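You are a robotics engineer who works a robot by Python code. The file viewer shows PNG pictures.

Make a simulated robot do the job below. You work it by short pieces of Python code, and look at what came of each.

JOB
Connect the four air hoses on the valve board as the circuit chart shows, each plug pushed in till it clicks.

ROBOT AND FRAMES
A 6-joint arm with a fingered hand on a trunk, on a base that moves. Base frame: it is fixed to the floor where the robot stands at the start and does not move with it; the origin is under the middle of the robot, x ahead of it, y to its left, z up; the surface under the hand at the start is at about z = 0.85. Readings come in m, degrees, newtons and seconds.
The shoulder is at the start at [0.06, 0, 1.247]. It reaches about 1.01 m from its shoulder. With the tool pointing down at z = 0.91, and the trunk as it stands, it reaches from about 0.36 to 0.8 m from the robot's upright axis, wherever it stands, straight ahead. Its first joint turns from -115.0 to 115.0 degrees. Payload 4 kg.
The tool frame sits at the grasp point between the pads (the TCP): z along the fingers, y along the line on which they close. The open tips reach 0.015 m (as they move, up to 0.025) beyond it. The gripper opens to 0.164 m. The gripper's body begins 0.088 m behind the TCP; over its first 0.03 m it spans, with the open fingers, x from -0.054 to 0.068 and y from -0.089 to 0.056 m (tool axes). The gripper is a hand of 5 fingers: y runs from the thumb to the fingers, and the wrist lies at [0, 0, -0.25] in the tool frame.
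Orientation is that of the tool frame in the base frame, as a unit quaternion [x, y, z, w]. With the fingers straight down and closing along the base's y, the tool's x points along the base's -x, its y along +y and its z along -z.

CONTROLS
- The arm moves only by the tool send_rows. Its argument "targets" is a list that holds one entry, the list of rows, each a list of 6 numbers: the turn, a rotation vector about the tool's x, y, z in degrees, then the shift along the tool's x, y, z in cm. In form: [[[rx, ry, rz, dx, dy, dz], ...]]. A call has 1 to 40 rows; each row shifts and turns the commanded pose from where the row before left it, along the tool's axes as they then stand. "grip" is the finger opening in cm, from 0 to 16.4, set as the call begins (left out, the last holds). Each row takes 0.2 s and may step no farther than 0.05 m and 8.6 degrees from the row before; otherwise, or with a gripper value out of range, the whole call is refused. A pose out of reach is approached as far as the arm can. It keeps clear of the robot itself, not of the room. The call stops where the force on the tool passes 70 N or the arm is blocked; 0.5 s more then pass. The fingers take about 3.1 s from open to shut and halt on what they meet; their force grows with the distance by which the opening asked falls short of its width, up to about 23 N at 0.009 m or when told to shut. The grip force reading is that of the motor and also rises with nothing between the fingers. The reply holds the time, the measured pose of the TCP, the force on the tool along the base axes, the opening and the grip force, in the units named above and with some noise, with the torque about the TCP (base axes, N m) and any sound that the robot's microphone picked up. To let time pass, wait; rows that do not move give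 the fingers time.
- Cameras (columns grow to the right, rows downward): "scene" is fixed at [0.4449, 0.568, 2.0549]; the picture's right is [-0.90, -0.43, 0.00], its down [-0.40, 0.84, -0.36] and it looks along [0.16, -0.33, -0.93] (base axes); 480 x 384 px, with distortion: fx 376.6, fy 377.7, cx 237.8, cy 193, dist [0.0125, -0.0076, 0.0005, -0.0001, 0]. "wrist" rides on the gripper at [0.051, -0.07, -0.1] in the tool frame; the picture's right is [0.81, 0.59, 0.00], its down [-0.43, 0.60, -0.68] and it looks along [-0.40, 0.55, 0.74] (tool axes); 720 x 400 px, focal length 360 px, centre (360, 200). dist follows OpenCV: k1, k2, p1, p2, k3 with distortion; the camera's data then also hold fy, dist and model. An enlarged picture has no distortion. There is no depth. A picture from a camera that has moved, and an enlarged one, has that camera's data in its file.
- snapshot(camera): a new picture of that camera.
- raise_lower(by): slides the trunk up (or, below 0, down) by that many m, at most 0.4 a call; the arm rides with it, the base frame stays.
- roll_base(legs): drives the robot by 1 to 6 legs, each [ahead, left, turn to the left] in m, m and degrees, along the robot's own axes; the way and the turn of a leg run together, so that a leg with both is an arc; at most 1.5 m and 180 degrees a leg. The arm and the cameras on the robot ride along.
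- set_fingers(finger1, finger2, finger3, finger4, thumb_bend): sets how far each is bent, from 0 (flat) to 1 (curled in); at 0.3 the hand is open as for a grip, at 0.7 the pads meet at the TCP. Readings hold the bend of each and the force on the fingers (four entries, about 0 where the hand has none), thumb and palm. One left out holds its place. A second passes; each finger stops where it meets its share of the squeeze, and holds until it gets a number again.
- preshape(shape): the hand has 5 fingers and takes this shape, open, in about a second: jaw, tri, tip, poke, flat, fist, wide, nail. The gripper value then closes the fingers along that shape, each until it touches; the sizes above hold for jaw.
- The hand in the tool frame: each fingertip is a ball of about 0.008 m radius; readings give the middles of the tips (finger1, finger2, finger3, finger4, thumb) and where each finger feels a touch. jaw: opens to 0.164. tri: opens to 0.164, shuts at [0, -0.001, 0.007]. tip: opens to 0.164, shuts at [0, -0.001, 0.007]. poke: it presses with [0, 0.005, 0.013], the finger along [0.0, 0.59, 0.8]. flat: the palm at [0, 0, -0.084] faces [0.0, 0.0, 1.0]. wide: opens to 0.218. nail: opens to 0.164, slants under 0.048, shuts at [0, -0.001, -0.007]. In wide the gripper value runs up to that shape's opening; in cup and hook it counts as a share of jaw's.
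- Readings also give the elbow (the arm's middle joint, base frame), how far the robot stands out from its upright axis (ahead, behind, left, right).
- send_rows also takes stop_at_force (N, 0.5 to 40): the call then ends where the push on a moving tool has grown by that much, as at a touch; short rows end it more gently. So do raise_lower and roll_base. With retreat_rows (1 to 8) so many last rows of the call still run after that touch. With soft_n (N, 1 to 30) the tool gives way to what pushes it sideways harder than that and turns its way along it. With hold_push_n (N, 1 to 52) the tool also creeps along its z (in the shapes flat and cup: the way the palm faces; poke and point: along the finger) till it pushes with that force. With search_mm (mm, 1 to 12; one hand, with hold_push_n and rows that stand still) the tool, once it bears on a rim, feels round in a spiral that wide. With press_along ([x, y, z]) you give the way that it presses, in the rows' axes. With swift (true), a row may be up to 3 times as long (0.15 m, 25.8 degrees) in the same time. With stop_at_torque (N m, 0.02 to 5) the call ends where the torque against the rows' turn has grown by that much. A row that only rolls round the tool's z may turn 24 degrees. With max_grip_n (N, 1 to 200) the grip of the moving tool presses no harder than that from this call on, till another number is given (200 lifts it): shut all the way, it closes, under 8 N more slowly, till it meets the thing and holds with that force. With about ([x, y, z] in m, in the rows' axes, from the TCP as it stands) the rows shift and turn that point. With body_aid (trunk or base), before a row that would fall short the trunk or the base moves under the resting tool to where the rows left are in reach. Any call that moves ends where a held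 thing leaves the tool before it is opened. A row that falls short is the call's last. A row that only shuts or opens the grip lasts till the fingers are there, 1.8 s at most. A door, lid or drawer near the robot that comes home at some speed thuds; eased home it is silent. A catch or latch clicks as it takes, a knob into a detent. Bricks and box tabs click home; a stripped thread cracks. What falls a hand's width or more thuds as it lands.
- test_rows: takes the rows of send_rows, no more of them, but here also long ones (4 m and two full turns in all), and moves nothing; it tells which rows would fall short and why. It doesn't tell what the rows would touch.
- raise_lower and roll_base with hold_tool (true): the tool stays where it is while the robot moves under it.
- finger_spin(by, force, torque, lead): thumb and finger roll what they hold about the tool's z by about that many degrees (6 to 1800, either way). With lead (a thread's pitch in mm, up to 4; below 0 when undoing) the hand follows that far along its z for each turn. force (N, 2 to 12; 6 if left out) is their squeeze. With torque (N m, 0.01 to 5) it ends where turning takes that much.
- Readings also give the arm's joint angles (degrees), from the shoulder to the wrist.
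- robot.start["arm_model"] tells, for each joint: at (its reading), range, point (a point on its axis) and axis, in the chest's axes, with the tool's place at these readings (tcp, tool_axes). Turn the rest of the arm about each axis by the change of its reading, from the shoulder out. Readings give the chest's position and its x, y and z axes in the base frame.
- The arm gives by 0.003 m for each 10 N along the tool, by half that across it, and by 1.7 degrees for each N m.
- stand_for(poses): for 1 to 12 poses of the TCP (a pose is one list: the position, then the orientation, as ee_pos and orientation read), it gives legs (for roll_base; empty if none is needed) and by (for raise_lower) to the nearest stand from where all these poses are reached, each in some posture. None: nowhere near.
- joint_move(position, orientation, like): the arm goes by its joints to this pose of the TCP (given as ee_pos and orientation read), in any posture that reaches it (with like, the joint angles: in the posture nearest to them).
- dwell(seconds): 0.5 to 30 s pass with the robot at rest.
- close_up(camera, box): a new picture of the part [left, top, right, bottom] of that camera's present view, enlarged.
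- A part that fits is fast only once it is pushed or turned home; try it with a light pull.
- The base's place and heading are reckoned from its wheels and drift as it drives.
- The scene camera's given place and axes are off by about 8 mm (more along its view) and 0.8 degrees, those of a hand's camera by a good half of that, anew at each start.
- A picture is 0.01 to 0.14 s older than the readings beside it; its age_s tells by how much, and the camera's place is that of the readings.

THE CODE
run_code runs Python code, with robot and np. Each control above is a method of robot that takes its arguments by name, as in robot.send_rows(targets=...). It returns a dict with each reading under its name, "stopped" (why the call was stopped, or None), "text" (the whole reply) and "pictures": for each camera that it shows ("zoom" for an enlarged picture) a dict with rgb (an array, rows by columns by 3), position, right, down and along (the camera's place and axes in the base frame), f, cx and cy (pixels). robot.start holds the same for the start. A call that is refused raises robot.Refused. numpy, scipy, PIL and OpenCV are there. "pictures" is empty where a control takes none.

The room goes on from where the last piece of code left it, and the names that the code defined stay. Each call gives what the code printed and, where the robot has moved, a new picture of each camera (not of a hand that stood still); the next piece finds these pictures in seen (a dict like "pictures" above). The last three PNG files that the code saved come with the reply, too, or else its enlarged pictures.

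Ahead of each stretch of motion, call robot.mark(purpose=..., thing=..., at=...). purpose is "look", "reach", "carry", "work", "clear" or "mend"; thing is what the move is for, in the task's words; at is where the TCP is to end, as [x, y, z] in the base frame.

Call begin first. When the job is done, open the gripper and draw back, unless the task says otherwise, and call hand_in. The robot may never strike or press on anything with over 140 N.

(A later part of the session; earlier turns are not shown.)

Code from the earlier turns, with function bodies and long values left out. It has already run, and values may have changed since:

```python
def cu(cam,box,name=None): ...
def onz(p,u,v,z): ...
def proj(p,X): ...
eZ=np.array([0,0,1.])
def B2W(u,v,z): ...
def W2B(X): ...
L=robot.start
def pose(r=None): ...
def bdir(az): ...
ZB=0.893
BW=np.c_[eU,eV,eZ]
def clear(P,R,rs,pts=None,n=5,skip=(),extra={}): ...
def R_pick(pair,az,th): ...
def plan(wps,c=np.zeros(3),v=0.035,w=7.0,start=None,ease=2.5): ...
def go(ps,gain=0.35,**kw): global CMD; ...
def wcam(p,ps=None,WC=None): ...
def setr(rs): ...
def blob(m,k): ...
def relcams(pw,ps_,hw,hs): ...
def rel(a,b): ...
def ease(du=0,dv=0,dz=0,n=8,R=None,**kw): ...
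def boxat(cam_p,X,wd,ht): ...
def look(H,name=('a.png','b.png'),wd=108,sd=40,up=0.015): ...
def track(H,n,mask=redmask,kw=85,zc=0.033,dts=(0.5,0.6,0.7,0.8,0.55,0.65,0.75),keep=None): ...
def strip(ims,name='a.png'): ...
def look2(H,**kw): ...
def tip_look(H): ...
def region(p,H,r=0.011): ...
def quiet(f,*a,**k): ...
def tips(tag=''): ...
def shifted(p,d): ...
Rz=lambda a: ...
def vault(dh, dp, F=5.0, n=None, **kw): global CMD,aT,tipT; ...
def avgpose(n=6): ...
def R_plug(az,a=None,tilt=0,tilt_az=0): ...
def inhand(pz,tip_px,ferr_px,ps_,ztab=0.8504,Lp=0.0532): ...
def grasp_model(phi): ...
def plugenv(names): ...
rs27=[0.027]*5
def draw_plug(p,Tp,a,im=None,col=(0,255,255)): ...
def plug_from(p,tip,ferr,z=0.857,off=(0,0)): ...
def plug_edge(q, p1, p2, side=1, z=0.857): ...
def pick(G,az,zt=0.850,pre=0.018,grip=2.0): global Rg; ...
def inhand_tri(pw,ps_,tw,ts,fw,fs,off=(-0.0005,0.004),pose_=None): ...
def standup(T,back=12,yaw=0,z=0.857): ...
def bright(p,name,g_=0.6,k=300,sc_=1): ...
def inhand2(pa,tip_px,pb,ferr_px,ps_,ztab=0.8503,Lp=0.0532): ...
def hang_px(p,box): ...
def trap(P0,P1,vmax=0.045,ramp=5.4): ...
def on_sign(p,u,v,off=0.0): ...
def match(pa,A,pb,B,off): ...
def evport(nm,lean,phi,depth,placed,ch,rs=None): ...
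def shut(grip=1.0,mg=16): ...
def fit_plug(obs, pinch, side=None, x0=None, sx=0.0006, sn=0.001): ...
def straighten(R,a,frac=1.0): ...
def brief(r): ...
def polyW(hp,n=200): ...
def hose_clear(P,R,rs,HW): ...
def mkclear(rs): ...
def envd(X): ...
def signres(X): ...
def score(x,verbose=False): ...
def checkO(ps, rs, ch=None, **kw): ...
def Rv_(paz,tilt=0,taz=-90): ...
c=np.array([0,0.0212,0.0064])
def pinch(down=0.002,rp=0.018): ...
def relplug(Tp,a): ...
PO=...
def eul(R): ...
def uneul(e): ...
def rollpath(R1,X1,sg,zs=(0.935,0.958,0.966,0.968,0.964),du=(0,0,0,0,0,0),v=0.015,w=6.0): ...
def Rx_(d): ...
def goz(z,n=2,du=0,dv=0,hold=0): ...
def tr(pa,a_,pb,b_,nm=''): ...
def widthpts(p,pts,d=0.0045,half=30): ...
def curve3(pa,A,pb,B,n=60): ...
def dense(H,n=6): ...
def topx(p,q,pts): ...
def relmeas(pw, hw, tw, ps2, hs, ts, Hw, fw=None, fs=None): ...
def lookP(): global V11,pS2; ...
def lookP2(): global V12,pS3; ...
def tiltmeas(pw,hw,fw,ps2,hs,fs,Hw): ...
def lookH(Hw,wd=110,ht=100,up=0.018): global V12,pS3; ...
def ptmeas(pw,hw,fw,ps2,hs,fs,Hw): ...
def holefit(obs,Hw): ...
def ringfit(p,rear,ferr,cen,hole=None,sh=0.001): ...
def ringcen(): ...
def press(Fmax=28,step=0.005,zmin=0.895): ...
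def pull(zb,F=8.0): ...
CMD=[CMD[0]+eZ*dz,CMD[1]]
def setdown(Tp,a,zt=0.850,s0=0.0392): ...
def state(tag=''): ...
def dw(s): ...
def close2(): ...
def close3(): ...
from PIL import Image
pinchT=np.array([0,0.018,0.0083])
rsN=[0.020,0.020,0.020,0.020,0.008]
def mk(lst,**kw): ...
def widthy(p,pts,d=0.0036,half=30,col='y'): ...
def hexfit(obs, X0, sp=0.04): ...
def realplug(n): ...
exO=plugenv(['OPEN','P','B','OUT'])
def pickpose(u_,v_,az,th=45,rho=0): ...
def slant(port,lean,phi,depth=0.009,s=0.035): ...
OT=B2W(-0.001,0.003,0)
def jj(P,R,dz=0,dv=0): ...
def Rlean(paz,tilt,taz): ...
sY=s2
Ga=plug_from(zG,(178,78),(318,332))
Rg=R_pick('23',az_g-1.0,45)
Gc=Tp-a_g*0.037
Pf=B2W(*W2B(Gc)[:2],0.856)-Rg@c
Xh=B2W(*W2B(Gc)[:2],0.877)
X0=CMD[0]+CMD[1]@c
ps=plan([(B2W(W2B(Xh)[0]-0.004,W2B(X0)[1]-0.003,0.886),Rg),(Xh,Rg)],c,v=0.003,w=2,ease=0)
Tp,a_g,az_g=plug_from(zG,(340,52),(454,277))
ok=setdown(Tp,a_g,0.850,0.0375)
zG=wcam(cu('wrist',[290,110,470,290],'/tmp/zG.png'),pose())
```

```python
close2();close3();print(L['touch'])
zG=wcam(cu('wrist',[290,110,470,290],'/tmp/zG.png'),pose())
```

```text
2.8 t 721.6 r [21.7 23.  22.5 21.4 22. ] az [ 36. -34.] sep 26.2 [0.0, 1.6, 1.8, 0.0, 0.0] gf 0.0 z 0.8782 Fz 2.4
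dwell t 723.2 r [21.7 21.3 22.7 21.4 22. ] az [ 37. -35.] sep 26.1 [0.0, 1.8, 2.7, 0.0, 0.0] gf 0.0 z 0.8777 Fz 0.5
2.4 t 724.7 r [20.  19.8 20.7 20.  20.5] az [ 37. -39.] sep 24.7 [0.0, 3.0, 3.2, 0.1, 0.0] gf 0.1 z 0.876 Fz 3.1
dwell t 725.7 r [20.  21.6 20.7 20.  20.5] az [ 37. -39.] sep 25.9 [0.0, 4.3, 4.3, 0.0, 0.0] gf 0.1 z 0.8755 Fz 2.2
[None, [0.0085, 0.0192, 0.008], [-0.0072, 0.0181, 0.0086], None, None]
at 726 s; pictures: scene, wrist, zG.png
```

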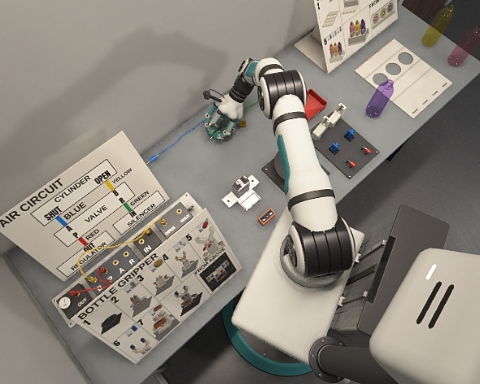

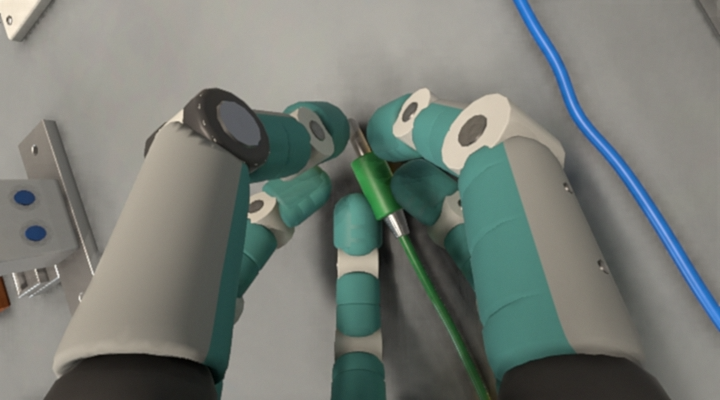

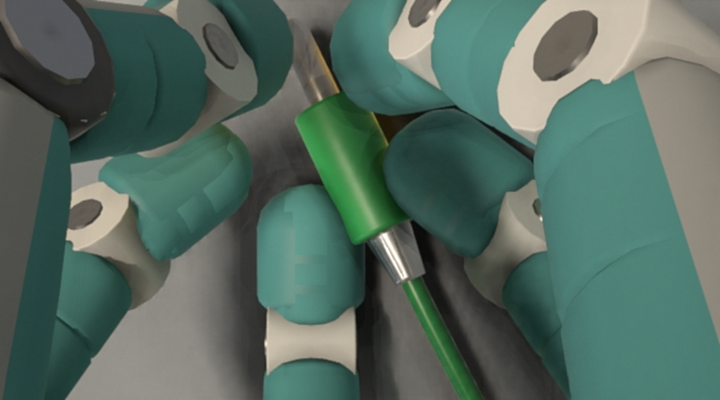

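```python
robot.mark(purpose='carry',thing='green hose, first plug: to its parking place in SHUT',at=[float(x) for x in B2W(0.61,0.57,0.93)])
r=quiet(go,[(CMD[0]+eZ*z_,CMD[1]) for z_ in (0.001,0.0025,0.0045,0.0065,0.008,0.008,0.008)],gain=0);state('lift');print(L['touch'])
if min(L['finger forces'][1:3])>=4.5:
    setr([None]*4+[0.007]);state()
pzA=cu('wrist',[315,100,435,167],'/tmp/zA.png');pzB=cu('wrist',[335,190,455,257],'/tmp/zB.png')
```

```text
lift t 727.5 r [20.  21.3 20.5 20.  20.5] az [ 38. -37.] sep 25.5 [0.0, 5.8, 5.6, 0.0, 0.1] gf 0.1 z 0.8826 Fz -0.6
[None, [0.0065, 0.0175, 0.0072], [-0.007, 0.0173, 0.007], None, None]
t 728.5 stopped None B [0.7669 0.2969 0.8825] F [0.6, 0.3, -0.6] T [0.0, -0.01, 0.01] q [52.3, 76.8, 0.0, 61.8, 38.6, 73.6, 35.9]
  bend [0.65, 0.64, 0.64, 0.64, 0.7] ff [0.0, 5.8, 5.8, 0.0, 0.1, 0.0] gap 0.0039 gf 6.1 {'touch': [None, [0.0073, 0.0175, 0.0065], [-0.0071, 0.0169, 0.0065], None, None]}
  r [20.  20.4 19.6 20.   8.6] az [ 107.   38.  -37. -108.  177.] z [6.8 7.2 6.4 6.2 6.9]
 t 728.5 r [20.  20.4 19.6 20.   8.6] az [ 38. -37.] sep 24.5 [0.0, 5.8, 5.8, 0.0, 0.1] gf 6.1 z 0.8825 Fz -0.6
at 728 s; pictures: scene, wrist, zA.png, zB.png
```

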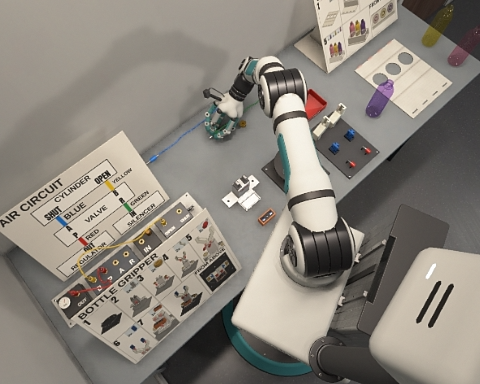

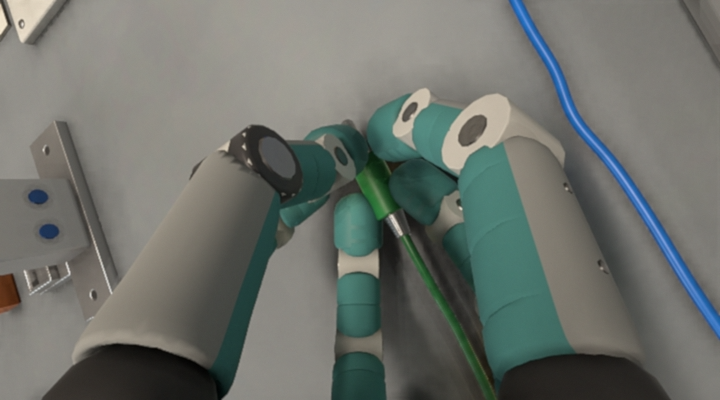

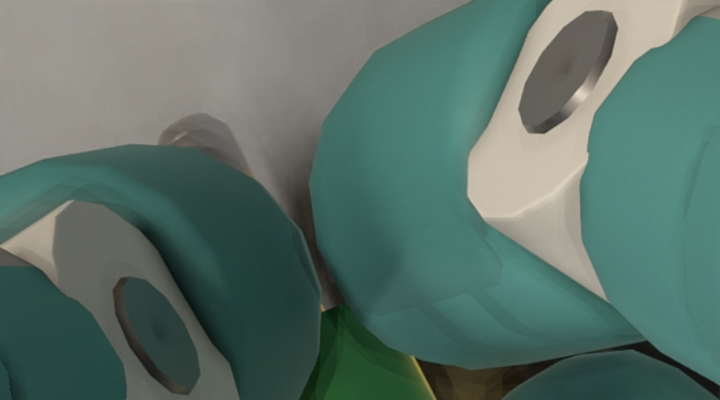

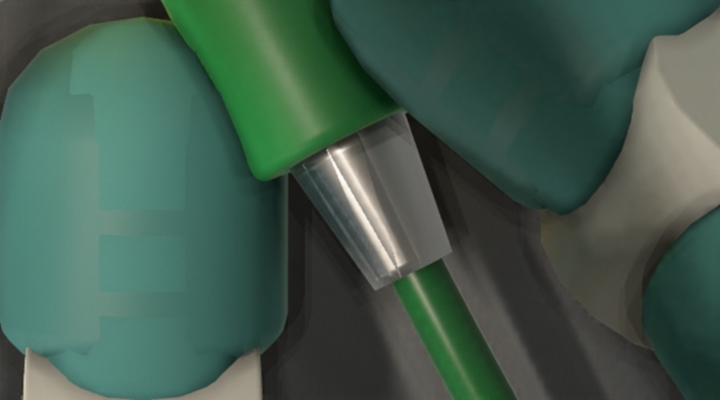

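```python
tipT,aT=fit_plug([(pzA,0.0,(187,139)),(pzB,0.0435,(333,144)),(pzB,0.0532,(414,270))],pinchT,side=-0.009)
HS=B2W(*PO['SHUT'],ZB)
Rend=R_plug(112);e1=eul(Rend);e0=eul(CMD[1]);print(e0,e1)
Xh=HS+eZ*0.022-Rend@(tipT-pinchT)
for sg in (1,-1):
    def ee(f,fa_): 
        d=(e1[2]-e0[2])%360;d=d if sg>0 else d-360
        return uneul((e0[0]+(e1[0]-e0[0])*fa_,e0[1]+(e1[1]-e0[1])*f,e0[2]+d*f))
    wps=[(B2W(0.768,0.305,0.895),ee(0.0,0)),(B2W(0.772,0.39,0.935),ee(0.06,0)),(B2W(0.762,0.465,0.955),ee(0.27,0.1)),(B2W(0.71,0.515,0.972),ee(0.55,0.4)),(B2W(0.65,0.56,0.975),ee(0.8,0.75)),(Xh,Rend)]
    ps=plan(wps,pinchT,v=0.016,w=6.5);print(sg);checkO(ps,rsN,extra=exO)
    if sg==1: psP=ps
    else: psM=ps
```

```text
tip [-2.  -8.3 33.8] a [-0.0331 -0.7063  0.7071] phi 45.0 res [-0.6 -0.1  3.3 -0.2 -2.3  0.2 -1.3 -0.6 -0.5] s 36.7
[ 91.5092 134.9742 -89.9398] [115.7955 135.0015  92.6859]
1
34 rows; qmin [26. 50. 62. 39. 58. 36.] qmax [ 52.  77. 108.  48.  74. 204.] maxstep [1. 2. 2. 1. 1. 7.] end [ 26.  52. 108.  46.  58. 204.] LIMIT!
    [(-12, 'wall', 'cam', 13), (14, 'table', 'f2tip', 0), (28, 'air', 'f4tip', 23), (29, 'nut', 'f3prox', 0), (32, 'blocks', 'f5tip', 33)]
-1
39 rows; qmin [  26.   49.   62.   39.   58. -156.] qmax [ 52.  77. 108.  49.  74.  36.] maxstep [1. 2. 3. 1. 1. 6.] end [  26.   52.  108.   46.   58. -156.] 
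    [(14, 'table', 'f2tip', 0), (29, 'nut', 'f3prox', 0), (32, 'blocks', 'f5tip', 38), (40, 'air', 'f4prox', 37), (40, 'wall', 'cam', 2)]
at 728 s; pictures: none, as the robot has not moved
```

```python
r=go(psM);state()
pzA=cu('wrist',[315,100,435,167],'/tmp/zA.png');pzB=cu('wrist',[335,190,455,257],'/tmp/zB.png')
zH=wcam(cu('wrist',[285,45,375,95],'/tmp/zH.png'),pose())
```

```text
t 737.0 stopped None B [0.6128 0.5681 0.9416] F [-0.1, -0.3, 0.6] T [0.02, 0.0, -0.01] q [26.6, 51.8, 0.0, 107.4, 46.0, 57.7, -155.7]
  bend [0.65, 0.64, 0.64, 0.64, 0.7] ff [0.0, 5.6, 5.7, 0.0, 0.0, 0.0] gap 0.0039 gf 6.0 {'touch': [None, [0.0067, 0.0172, 0.0066], [-0.0062, 0.0178, 0.0075], None, None]}
  meas-cmd mm [-0.5 -0.1 -3.2] deg [-0.2   0.4  -0.06]
 t 737.0 r [20.  20.4 19.6 20.   8.6] az [ 38. -37.] sep 24.5 [0.0, 5.6, 5.7, 0.0, 0.0] gf 6.0 z 0.9416 Fz 0.6
at 737 s; pictures: scene, wrist, zA.png, zB.png, zH.png
```

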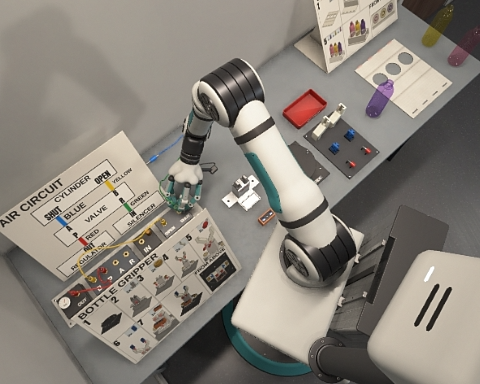

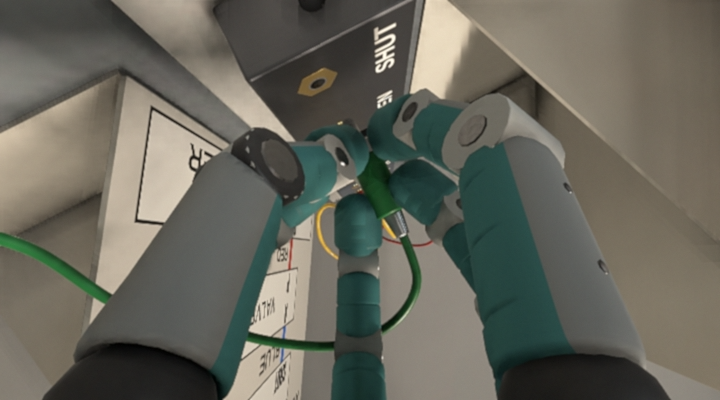

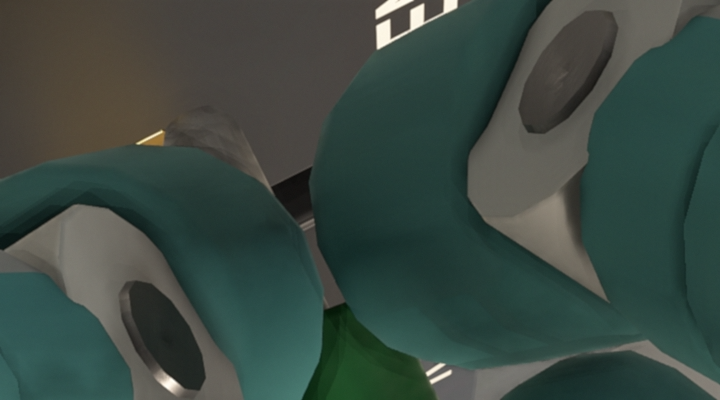

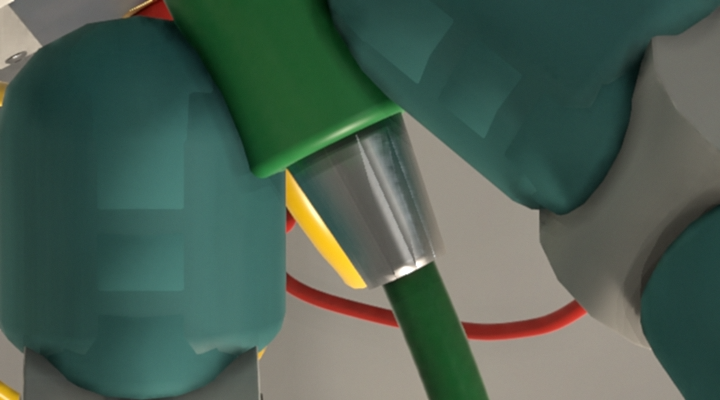

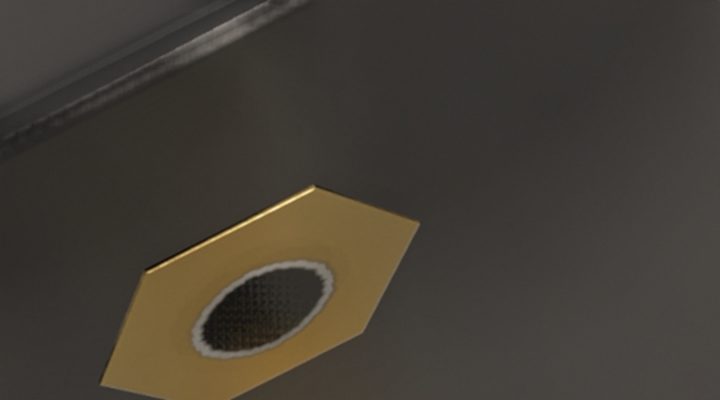

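```python
tipT,aT=fit_plug([(pzA,0.0,(197,132)),(pzB,0.0435,(329,143)),(pzB,0.0532,(404,271))],pinchT,side=-0.009)
Hf=hexfit([(zH,0,None,(263,309)),(zH,0,0,(101,384)),(zH,0,-60,(146,272)),(zH,0,-120,(315,187)),(zH,0,180,(419,223)),(zH,0,120,(364,332))],HS)
P_,R_=pose();print('tip',W2B(P_+R_@tipT),'tip-hole',(P_+R_@tipT-Hf)@BW*1000,'axis',(R_@aT)@BW, W2B(onz(zH,263,309,ZB)))
s2=cu('scene',[150,130,250,230],'/tmp/s2.png');Image.fromarray(s2['rgb']).resize((960,768),Image.LANCZOS).save('/tmp/s2.png')
```

```text
tip [-1.2 -8.2 34.2] a [-0.0079 -0.6994  0.7147] phi 44.4 res [-0.5 -0.2  2.9 -0.1 -1.9  0.2 -1.5 -0.5 -0.6] s 36.9
hole [0.6095 0.5771 0.8937] rot 0.47 rms 1.63
tip [0.6054 0.5849 0.9116] tip-hole [-4.1232  7.8299 17.8875] axis [-0.0342 -0.0043 -0.9994] [0.6094 0.5789 0.893 ]
at 737 s; pictures: s2.png
```

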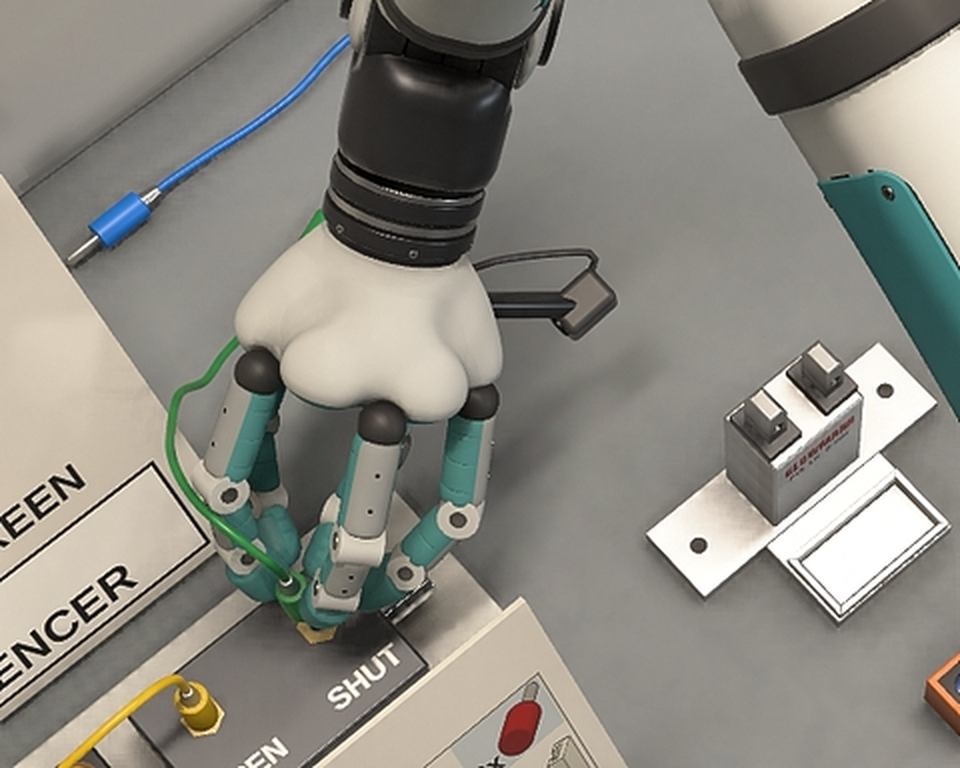

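```python
Hs_=onz(sY,832/2,128/2,ZB);print('hole scene',W2B(Hs_))
Fz=(P_+R_@(tipT-aT*0.0532))
s3=cu('scene',[165,180,195,204],'/tmp/s3.png');Image.fromarray(s3['rgb']).resize((960,768),Image.LANCZOS).save('/tmp/s3.png')
print('ferrule scene',W2B(onz(s2,288/2,583/2,Fz[2])),'robot',W2B(Fz),proj(s3,Hs_)*2)
```

```text
hole scene [0.6109 0.5783 0.893 ]
ferrule scene [0.6059 0.5834 0.9647] robot [0.6072 0.5852 0.9647] [442.4882 990.9335]
at 737 s; pictures: s3.png
```

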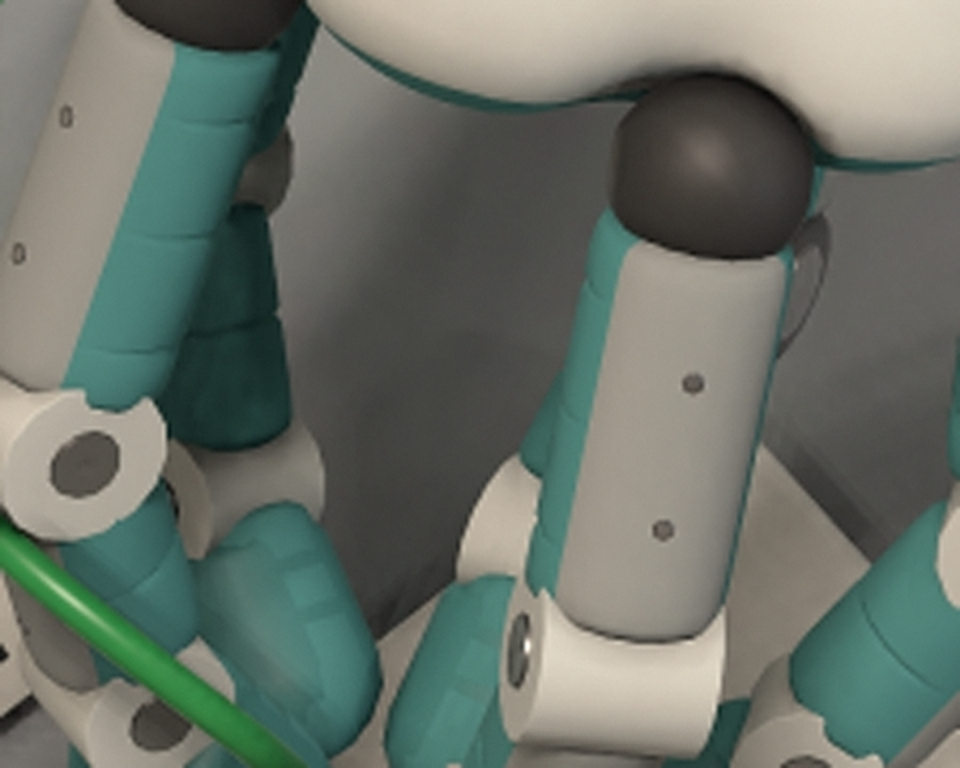

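```python
Rn=straighten(CMD[1],aT)
Ht=B2W(0.6096,0.5785,0.8933)
dP=CMD[0]-pose()[0]
ps=plan([(Ht+eZ*0.005+dP*0.5,Rn)],tipT,v=0.004,w=2)
r=go(ps,stop_at_force=2.5);state()
zH=wcam(cu('wrist',[305,90,395,140],'/tmp/zH.png'),pose())
P_,R_=pose();print('tip',W2B(P_+R_@tipT),proj(zH,P_+R_@tipT),proj(zH,P_+R_@tipT-eZ*((P_+R_@tipT)[2]-ZB)))
s3=cu('scene',[168,198,198,222],'/tmp/s3.png');Image.fromarray(s3['rgb']).resize((960,768),Image.LANCZOS).save('/tmp/s3.png')
```

```text
t 738.5 stopped None B [0.6158 0.5607 0.9261] F [0.7, 0.0, -0.6] T [0.02, 0.02, 0.0] q [27.6, 53.6, 0.0, 106.7, 46.8, 56.1, -158.7]
  bend [0.65, 0.64, 0.64, 0.64, 0.7] ff [0.0, 5.7, 5.8, 0.0, 0.0, 0.0] gap 0.0039 gf 5.5 {'touch': [None, [0.0076, 0.0164, 0.0068], [-0.0066, 0.0171, 0.0074], None, None]}
  meas-cmd mm [-0.4 -0.9 -3.4] deg [-0.08  0.02 -0.05]
 t 738.5 r [20.  20.4 19.6 20.   8.6] az [ 38. -37.] sep 24.5 [0.0, 5.7, 5.8, 0.0, 0.0] gf 5.5 z 0.9261 Fz -0.6
tip [0.6094 0.5776 0.8959] [339.7162 255.9532] [317.5457 209.4082]
at 739 s; pictures: scene, wrist, zH.png, s3.png
```

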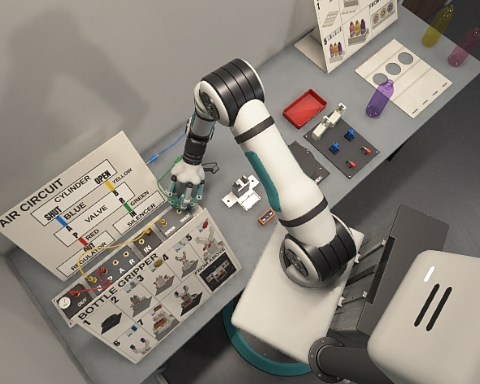

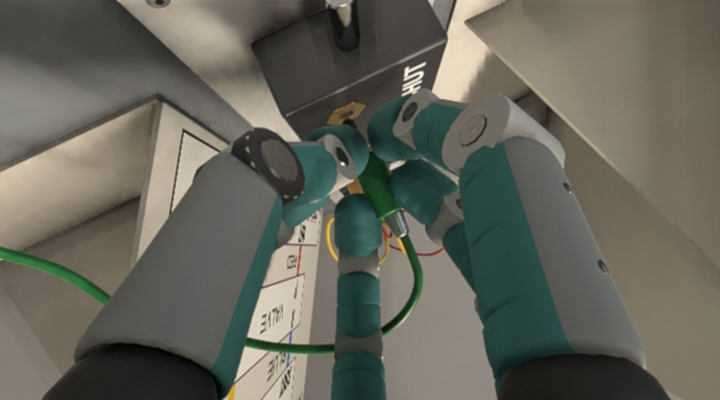

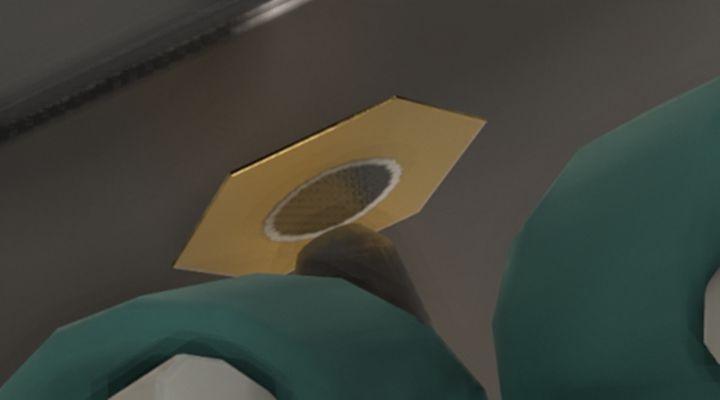

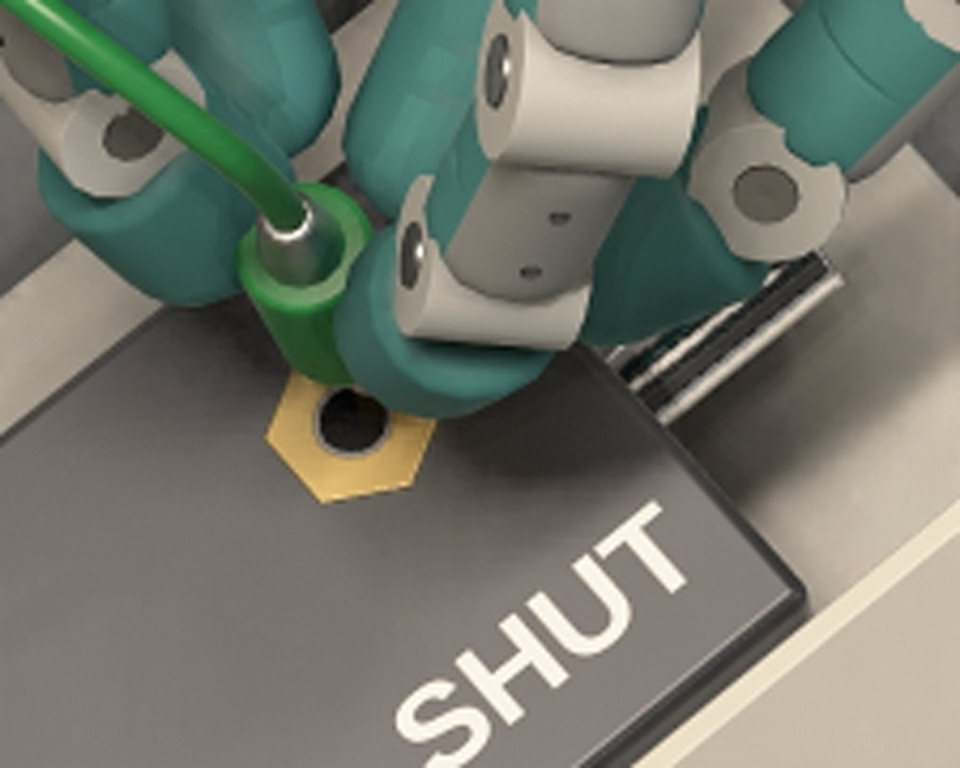

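```python
Hf=hexfit([(zH,0,None,(333,200)),(zH,0,0,(173,267)),(zH,0,-60,(232,174)),(zH,0,-120,(396,97)),(zH,0,180,(486,121)),(zH,0,120,(420,210))],HS)
Tw=P_+R_@tipT;print('wrist tip-hole',(Tw-Hf)@BW*1000,'axis',(R_@aT)@BW)
Hs_=onz(s3,352/2,421/2,ZB);h_=(Tw-Hf)[2]
for s_,px in ((0.0532,(285,222)),(0.0435,(303,246))): print('scene',s_,(onz(s3,px[0]/2,px[1]/2,ZB+h_+s_)-Hs_)@BW*1000)
```

```text
hole [0.6084 0.5772 0.8927] rot 0.47 rms 1.97
wrist tip-hole [0.9427 0.4218 3.1662] axis [-0.0003 -0.0015 -1.    ]
scene 0.0532 [ 0.2573 -2.261  56.3662]
scene 0.0435 [ 0.7603 -3.0715 46.6662]
at 739 s; pictures: none, as the robot has not moved
```

```python
z0=pose()[0][2]-0.0035
d0=B2W(-0.0008,0.0012,0)
ps=[(CMD[0]+d0-eZ*z_,CMD[1]) for z_ in np.r_[0.0005,np.arange(0.0015,0.0096,0.001)]]
r=go(ps,stop_at_force=2.2);state();print('depth',(z0-pose()[0][2])*1000)
zH=wcam(cu('wrist',[305,90,395,140],'/tmp/zH.png'),pose());pzB=cu('wrist',[335,190,455,257],'/tmp/zB.png')
s3=cu('scene',[168,198,198,222],'/tmp/s3.png');Image.fromarray(s3['rgb']).resize((960,768),Image.LANCZOS).save('/tmp/s3.png')
```

```text
t 740.9 stopped stopped in row 9: the force on the tool changed by as much as was asked; the commanded pose now lies on the row's line, as far along as the tool got B [0.6161 0.5612 0.9219] F [-1.2, -0.1, 0.8] T [0.04, 0.02, -0.03] q [27.5, 54.2, 0.0, 106.5, 47.1, 55.8, -159.0]
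  bend [0.65, 0.64, 0.64, 0.64, 0.7] ff [0.1, 5.8, 5.8, 0.1, 0.1, 0.0] gap 0.0039 gf 6.1 {'touch': [None, [0.0074, 0.0171, 0.007], [-0.0066, 0.0168, 0.0071], None, None]}
  meas-cmd mm [ 0.9 -1.2 -0. ] deg [-0.03 -0.05 -0.18]
 t 740.9 r [20.  20.4 19.6 20.   8.6] az [ 38. -37.] sep 24.5 [0.1, 5.8, 5.8, 0.1, 0.1] gf 6.1 z 0.9219 Fz 0.8
depth 0.7000000000000339
at 741 s; pictures: scene, wrist, zH.png, zB.png, s3.png
```

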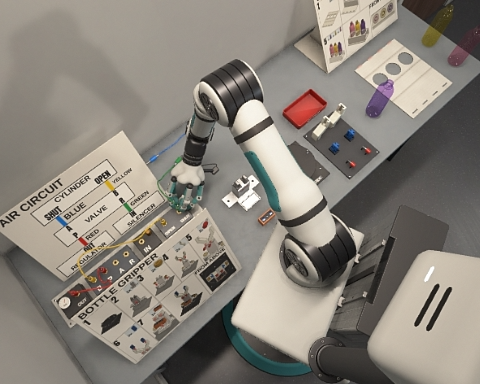

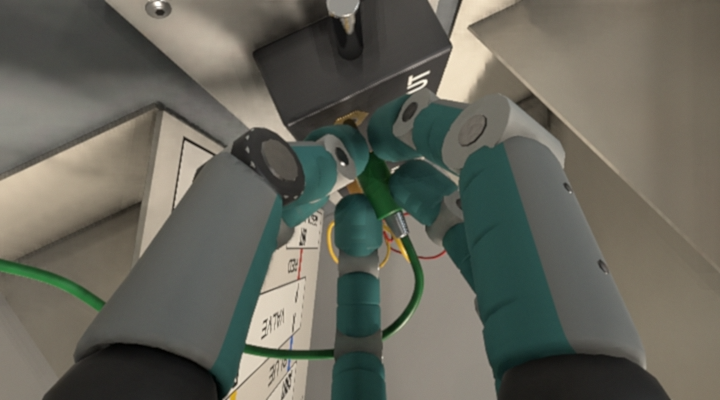

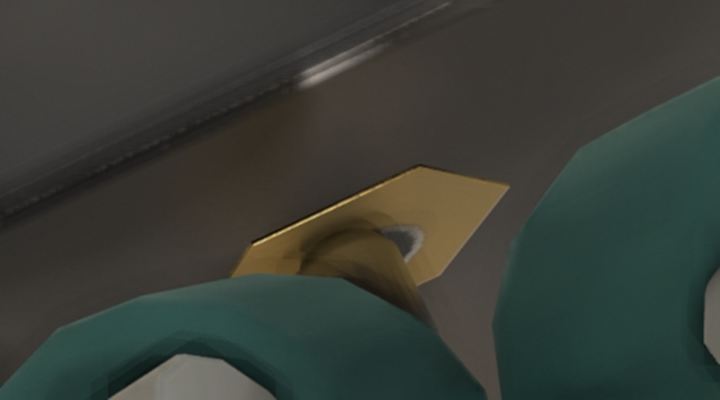

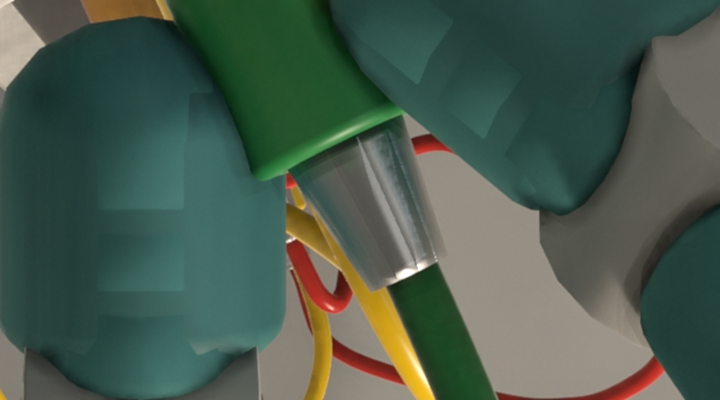

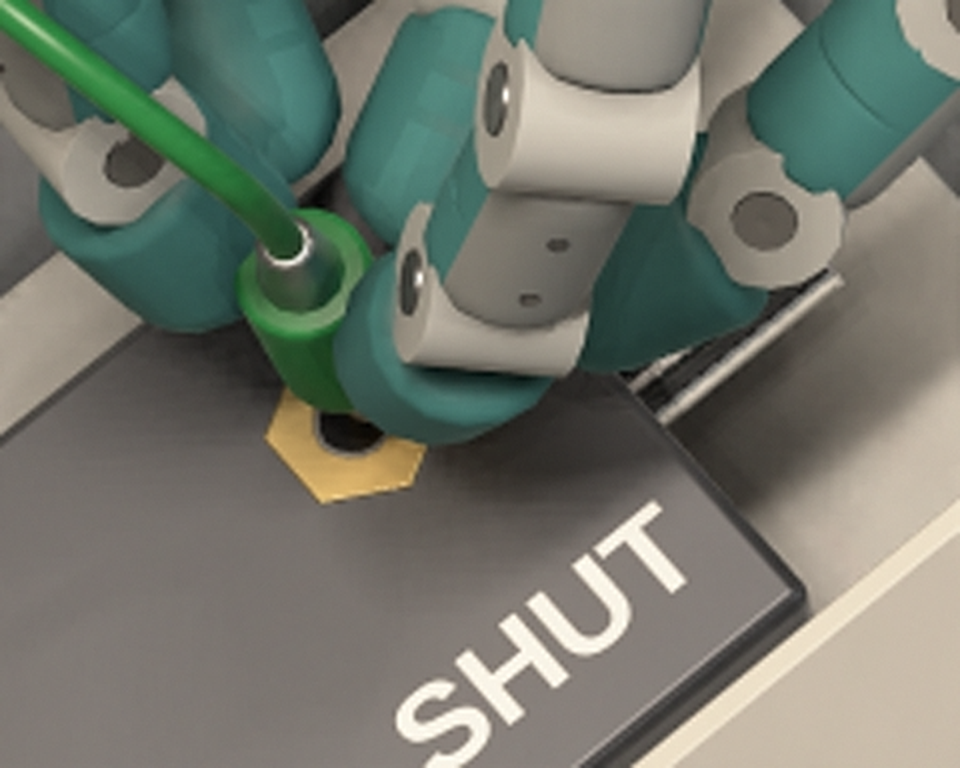

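```python
z0=pose()[0][2]-0.0002
d0=B2W(-0.0008,0.0016,0)
ps=[(CMD[0]+d0*0.3+eZ*0.001,CMD[1]),(CMD[0]+d0+eZ*0.0008,CMD[1])]+[(CMD[0]+d0-eZ*z_,CMD[1]) for z_ in np.arange(0.000,0.0061,0.001)]
r=go(ps,stop_at_force=2.5);state();print('depth',(z0-pose()[0][2])*1000)
zH=wcam(cu('wrist',[305,90,395,140],'/tmp/zH.png'),pose());pzB=cu('wrist',[335,190,455,257],'/tmp/zB.png')
```

```text
t 743.2 stopped None B [0.6158 0.565  0.9176] F [-0.5, 0.5, 2.4] T [0.03, 0.01, 0.03] q [27.1, 54.9, 0.0, 106.3, 47.7, 55.4, -159.4]
  bend [0.65, 0.64, 0.64, 0.64, 0.7] ff [0.0, 6.1, 6.1, 0.1, 0.1, 0.0] gap 0.0039 gf 5.5 {'touch': [None, [0.0068, 0.0176, 0.0075], [-0.0064, 0.0172, 0.0074], None, None]}
  meas-cmd mm [1.  1.4 1.7] deg [-0.02 -0.03 -0.12]
 t 743.2 r [20.  20.4 19.6 20.   8.6] az [ 38. -37.] sep 24.5 [0.0, 6.1, 6.1, 0.1, 0.1] gf 5.5 z 0.9176 Fz 2.4
depth 4.100000000000104
at 743 s; pictures: scene, wrist, zH.png, zB.png
```

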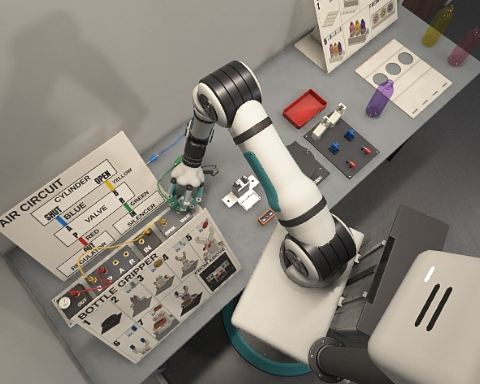

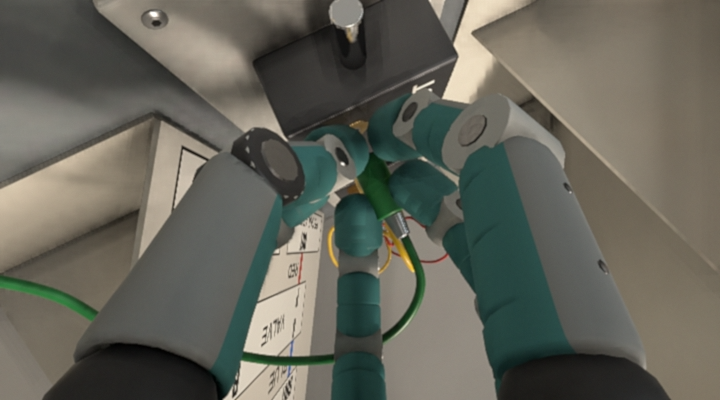

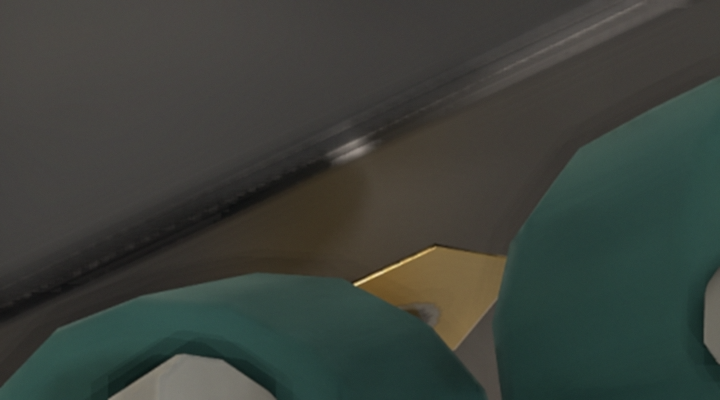

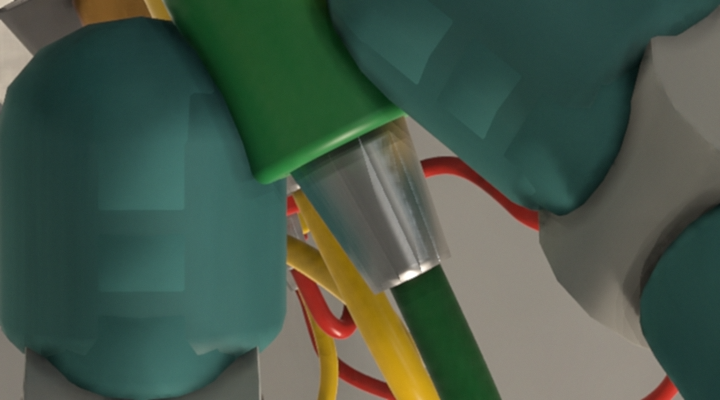

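```python
ps=[(CMD[0]-eZ*z_,CMD[1]) for z_ in (0.001,0.002,0.003,0.004,0.005,0.006,0.0068)]
r=go(ps,stop_at_force=5,gain=0);state();print('depth',(z0-pose()[0][2])*1000)
pzB=cu('wrist',[335,190,455,257],'/tmp/zB.png')
s2=cu('scene',[150,130,250,230],'/tmp/s2.png');Image.fromarray(s2['rgb']).resize((960,768),Image.LANCZOS).save('/tmp/s2.png')
```

```text
t 745.0 stopped None B [0.616  0.564  0.9092] F [-0.6, -1.1, 5.8] T [0.06, -0.02, 0.0] q [27.2, 56.0, 0.0, 105.7, 47.9, 55.2, -159.8]
  bend [0.65, 0.64, 0.64, 0.64, 0.7] ff [0.1, 6.2, 6.5, 0.1, 0.6, 0.0] gap 0.0038 gf 6.6 {'touch': [None, [0.0071, 0.0176, 0.0071], [-0.0061, 0.0167, 0.0066], None, [-0.0003, -0.0141, 0.0121]]}
  meas-cmd mm [1.2 0.4 0.1] deg [ 0.02  0.15 -0.18]
 t 745.0 r [20.  20.4 21.3 20.   7.8] az [ 38. -36.] sep 25.1 [0.1, 6.2, 6.5, 0.1, 0.6] gf 6.6 z 0.9092 Fz 5.8
depth 12.500000000000068
at 745 s; pictures: scene, wrist, zB.png, s2.png
```

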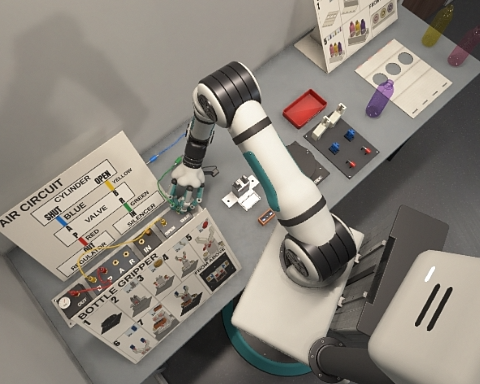

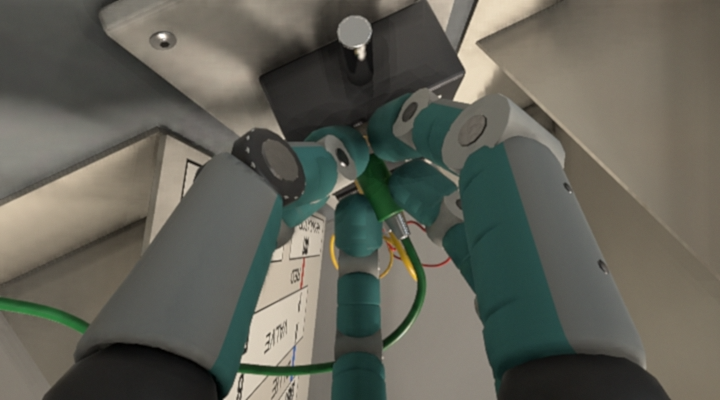

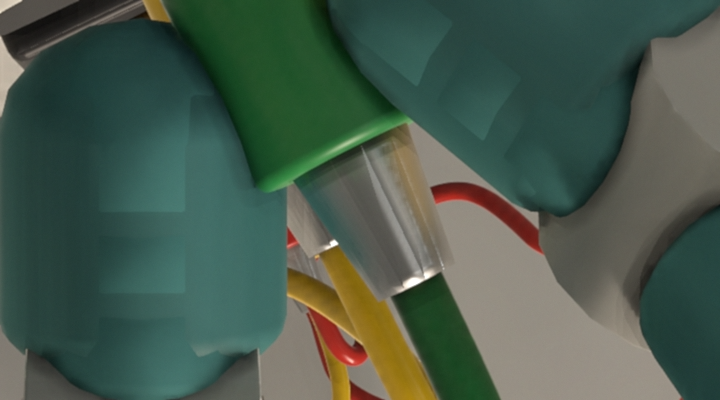

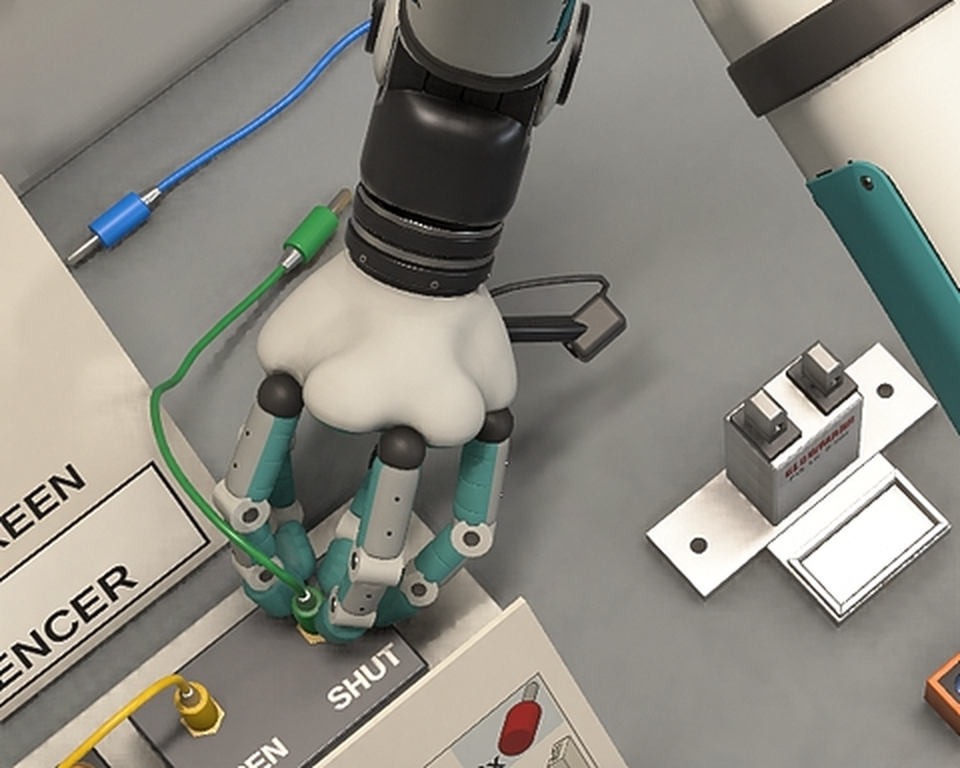

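```python
pw=wcam(robot.snapshot(camera='wrist')['pictures']['wrist'],pose())
G2=plug_from(s2,(347/2,190/2),(283/2,268/2))
Sg=np.array([(305,590),(270,560),(220,525),(175,475),(157,420),(158,395),(180,375),(192,350),(240,308),(283,268)])/2
HG=curve3(pw,[(405,240),(420,275),(412,320),(385,350),(320,368),(245,368),(85,328),(40,312),(0,303)],s2,Sg)
print(W2B(pose()[0]+pose()[1]@(tipT-aT*0.0532)))
```

```text
len 48.1 az -76.0 tip [0.7802 0.4302 0.857 ]
(405, 240) [152. 295.] [0.6098 0.577  0.9346] 0.4
(420, 275) [148. 291.] [0.6098 0.5792 0.9493] 0.1
(412, 320) [133. 279.] [0.6202 0.583  0.9642] 0.1
(385, 350) [115. 266.] [0.6355 0.5878 0.9714] 0.1
(320, 368) [ 94. 245.] [0.6633 0.5889 0.9672] 0.0
(245, 368) [ 83. 224.] [0.6895 0.583  0.9537] 0.0
(85, 328) [ 82. 195.] [0.7293 0.563  0.9142] 0.0
(40, 312) [ 89. 189.] [0.7348 0.5542 0.9038] 0.0
(0, 303) [ 92. 183.] [0.7404 0.5477 0.8969] 0.0
[0.6097 0.581  0.9322]
at 745 s; pictures: none, as the robot has not moved
```

```python
HGd=dense(np.r_[HG,[B2W(0.765,0.51,0.862),B2W(0.769,0.48,0.857)]])
robot.mark(purpose='clear',thing='green plug parked in SHUT',at=[float(x) for x in B2W(0.66,0.44,0.99)])
r=quiet(go,[(CMD[0]+eZ*0.0012,CMD[1])],gain=0);brief(r)
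setr([None,0.028,0.028,None,None]);state()
X0=CMD[0].copy();e0=eul(CMD[1])
ps=plan([(X0+bdir(-85)*0.015+eZ*0.005,CMD[1]),(X0+bdir(-88)*0.05+eZ*0.015,CMD[1]),(B2W(0.635,0.465,0.96),uneul((e0[0],152,e0[2]))),(B2W(0.665,0.43,0.975),uneul((e0[0],180,e0[2])))],v=0.012,w=5,ease=3)
rsO=[0.02,0.028,0.028,0.02,0.008]
checkO([(p+B2W(-0.0035,0.005,0),r_) for p,r_ in ps],rsO,extra=exO);print([float(hose_clear(p,r_,rsO,HGd)[0]) for p,r_ in ps])
```

```text
t 745.4 z 0.9109 cmd 0.9103 F [0.1, -0.6, 3.0] heard None None
t 746.3 stopped None B [0.6155 0.5638 0.909 ] F [0.1, -1.0, 1.6] T [0.01, 0.0, 0.0] q [27.2, 55.9, 0.0, 105.7, 47.8, 55.1, -159.8]
  bend [0.65, 0.61, 0.61, 0.64, 0.7] ff [0.4, 0.0, 0.0, 0.4, 0.6, 0.1] gap 0.0038 gf 0.5 {'touch': [[0.0168, -0.0092, 0.016], None, None, [-0.016, -0.0091, 0.0152], [-0.0005, -0.0134, 0.0117]]}
  r [20.  27.  27.4 20.2  7.9] az [ 107.   36.  -37. -104.  179.] z [6.8 6.4 5.2 5.7 5.8]
 t 746.3 r [20.  27.  27.4 20.2  7.9] az [ 36. -37.] sep 32.4 [0.4, 0.0, 0.0, 0.4, 0.6] gf 0.5 z 0.909 Fz 1.6
18 rows; qmin [  24.   34.  106.   -0.   27. -160.] qmax [  33.   56.  119.   48.   57. -115.] maxstep [2. 2. 2. 7. 4. 7.] end [  24.   34.  119.   -0.   27. -115.] 
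    [(-1, 'blocks', 'f5tip', 0), (24, 'module', 'f1prox', 4), (29, 'air', 'f4prox', 0), (41, 'plugOPEN', 'f3tip', 0), (42, 'table', 'f5tip', 0)]
[-5.0, 0.7, 5.7, 11.9, 21.5, 32.1, 42.1, 51.8, 61.1, 69.8, 78.8, 85.1, 90.6, 94.8, 97.7, 99.0, 99.2, 99.2]
at 746 s; pictures: scene, wrist
```

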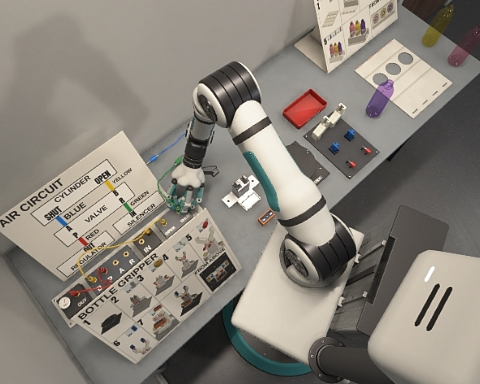

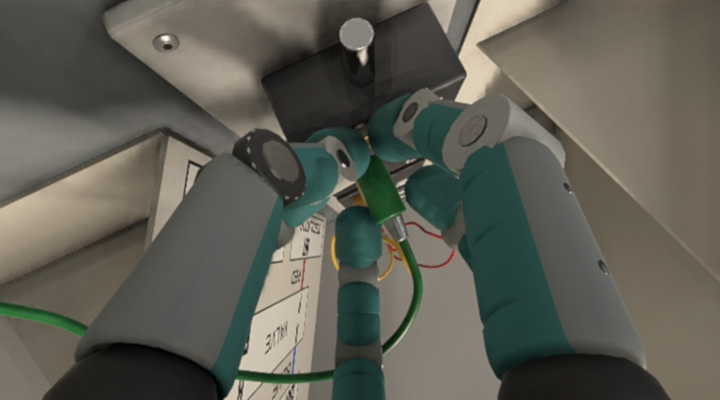

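```python
ps=plan([(X0+bdir(-85)*0.002+eZ*0.003,CMD[1]),(X0+bdir(-85)*0.015+eZ*0.006,CMD[1]),(X0+bdir(-88)*0.05+eZ*0.015,CMD[1]),(B2W(0.635,0.465,0.96),uneul((e0[0],152,e0[2]))),(B2W(0.665,0.43,0.975),uneul((e0[0],180,e0[2])))],v=0.012,w=5,ease=4)
r=go(ps);state()
pw=wcam(robot.snapshot(camera='wrist')['pictures']['wrist'],pose())
s2=cu('scene',[150,130,250,230],'/tmp/s2.png');Image.fromarray(s2['rgb']).resize((960,768),Image.LANCZOS).save('/tmp/s2.png')
```

```text
t 747.2 stopped stopped in row 3: the held thing left the tool; the commanded pose is now the measured one B [0.6155 0.5626 0.9118] F [0.2, -0.7, 0.6] T [0.0, -0.02, 0.02] q [27.4, 55.7, 0.0, 105.9, 47.6, 55.2, -159.7]
  bend [0.65, 0.61, 0.6, 0.64, 0.7] ff [0.0, 0.0, 0.1, 0.0, 0.1, 0.0] gap 0.0039 gf 0.1 {}
  meas-cmd mm [ 0.6 -0.2 -0.2] deg [-0.16  0.03 -0.07]
 t 747.2 r [20.  27.  27.6 19.6  8.3] az [ 36. -37.] sep 32.7 [0.0, 0.0, 0.1, 0.0, 0.1] gf 0.1 z 0.9118 Fz 0.6
at 747 s; pictures: scene, wrist, s2.png
```

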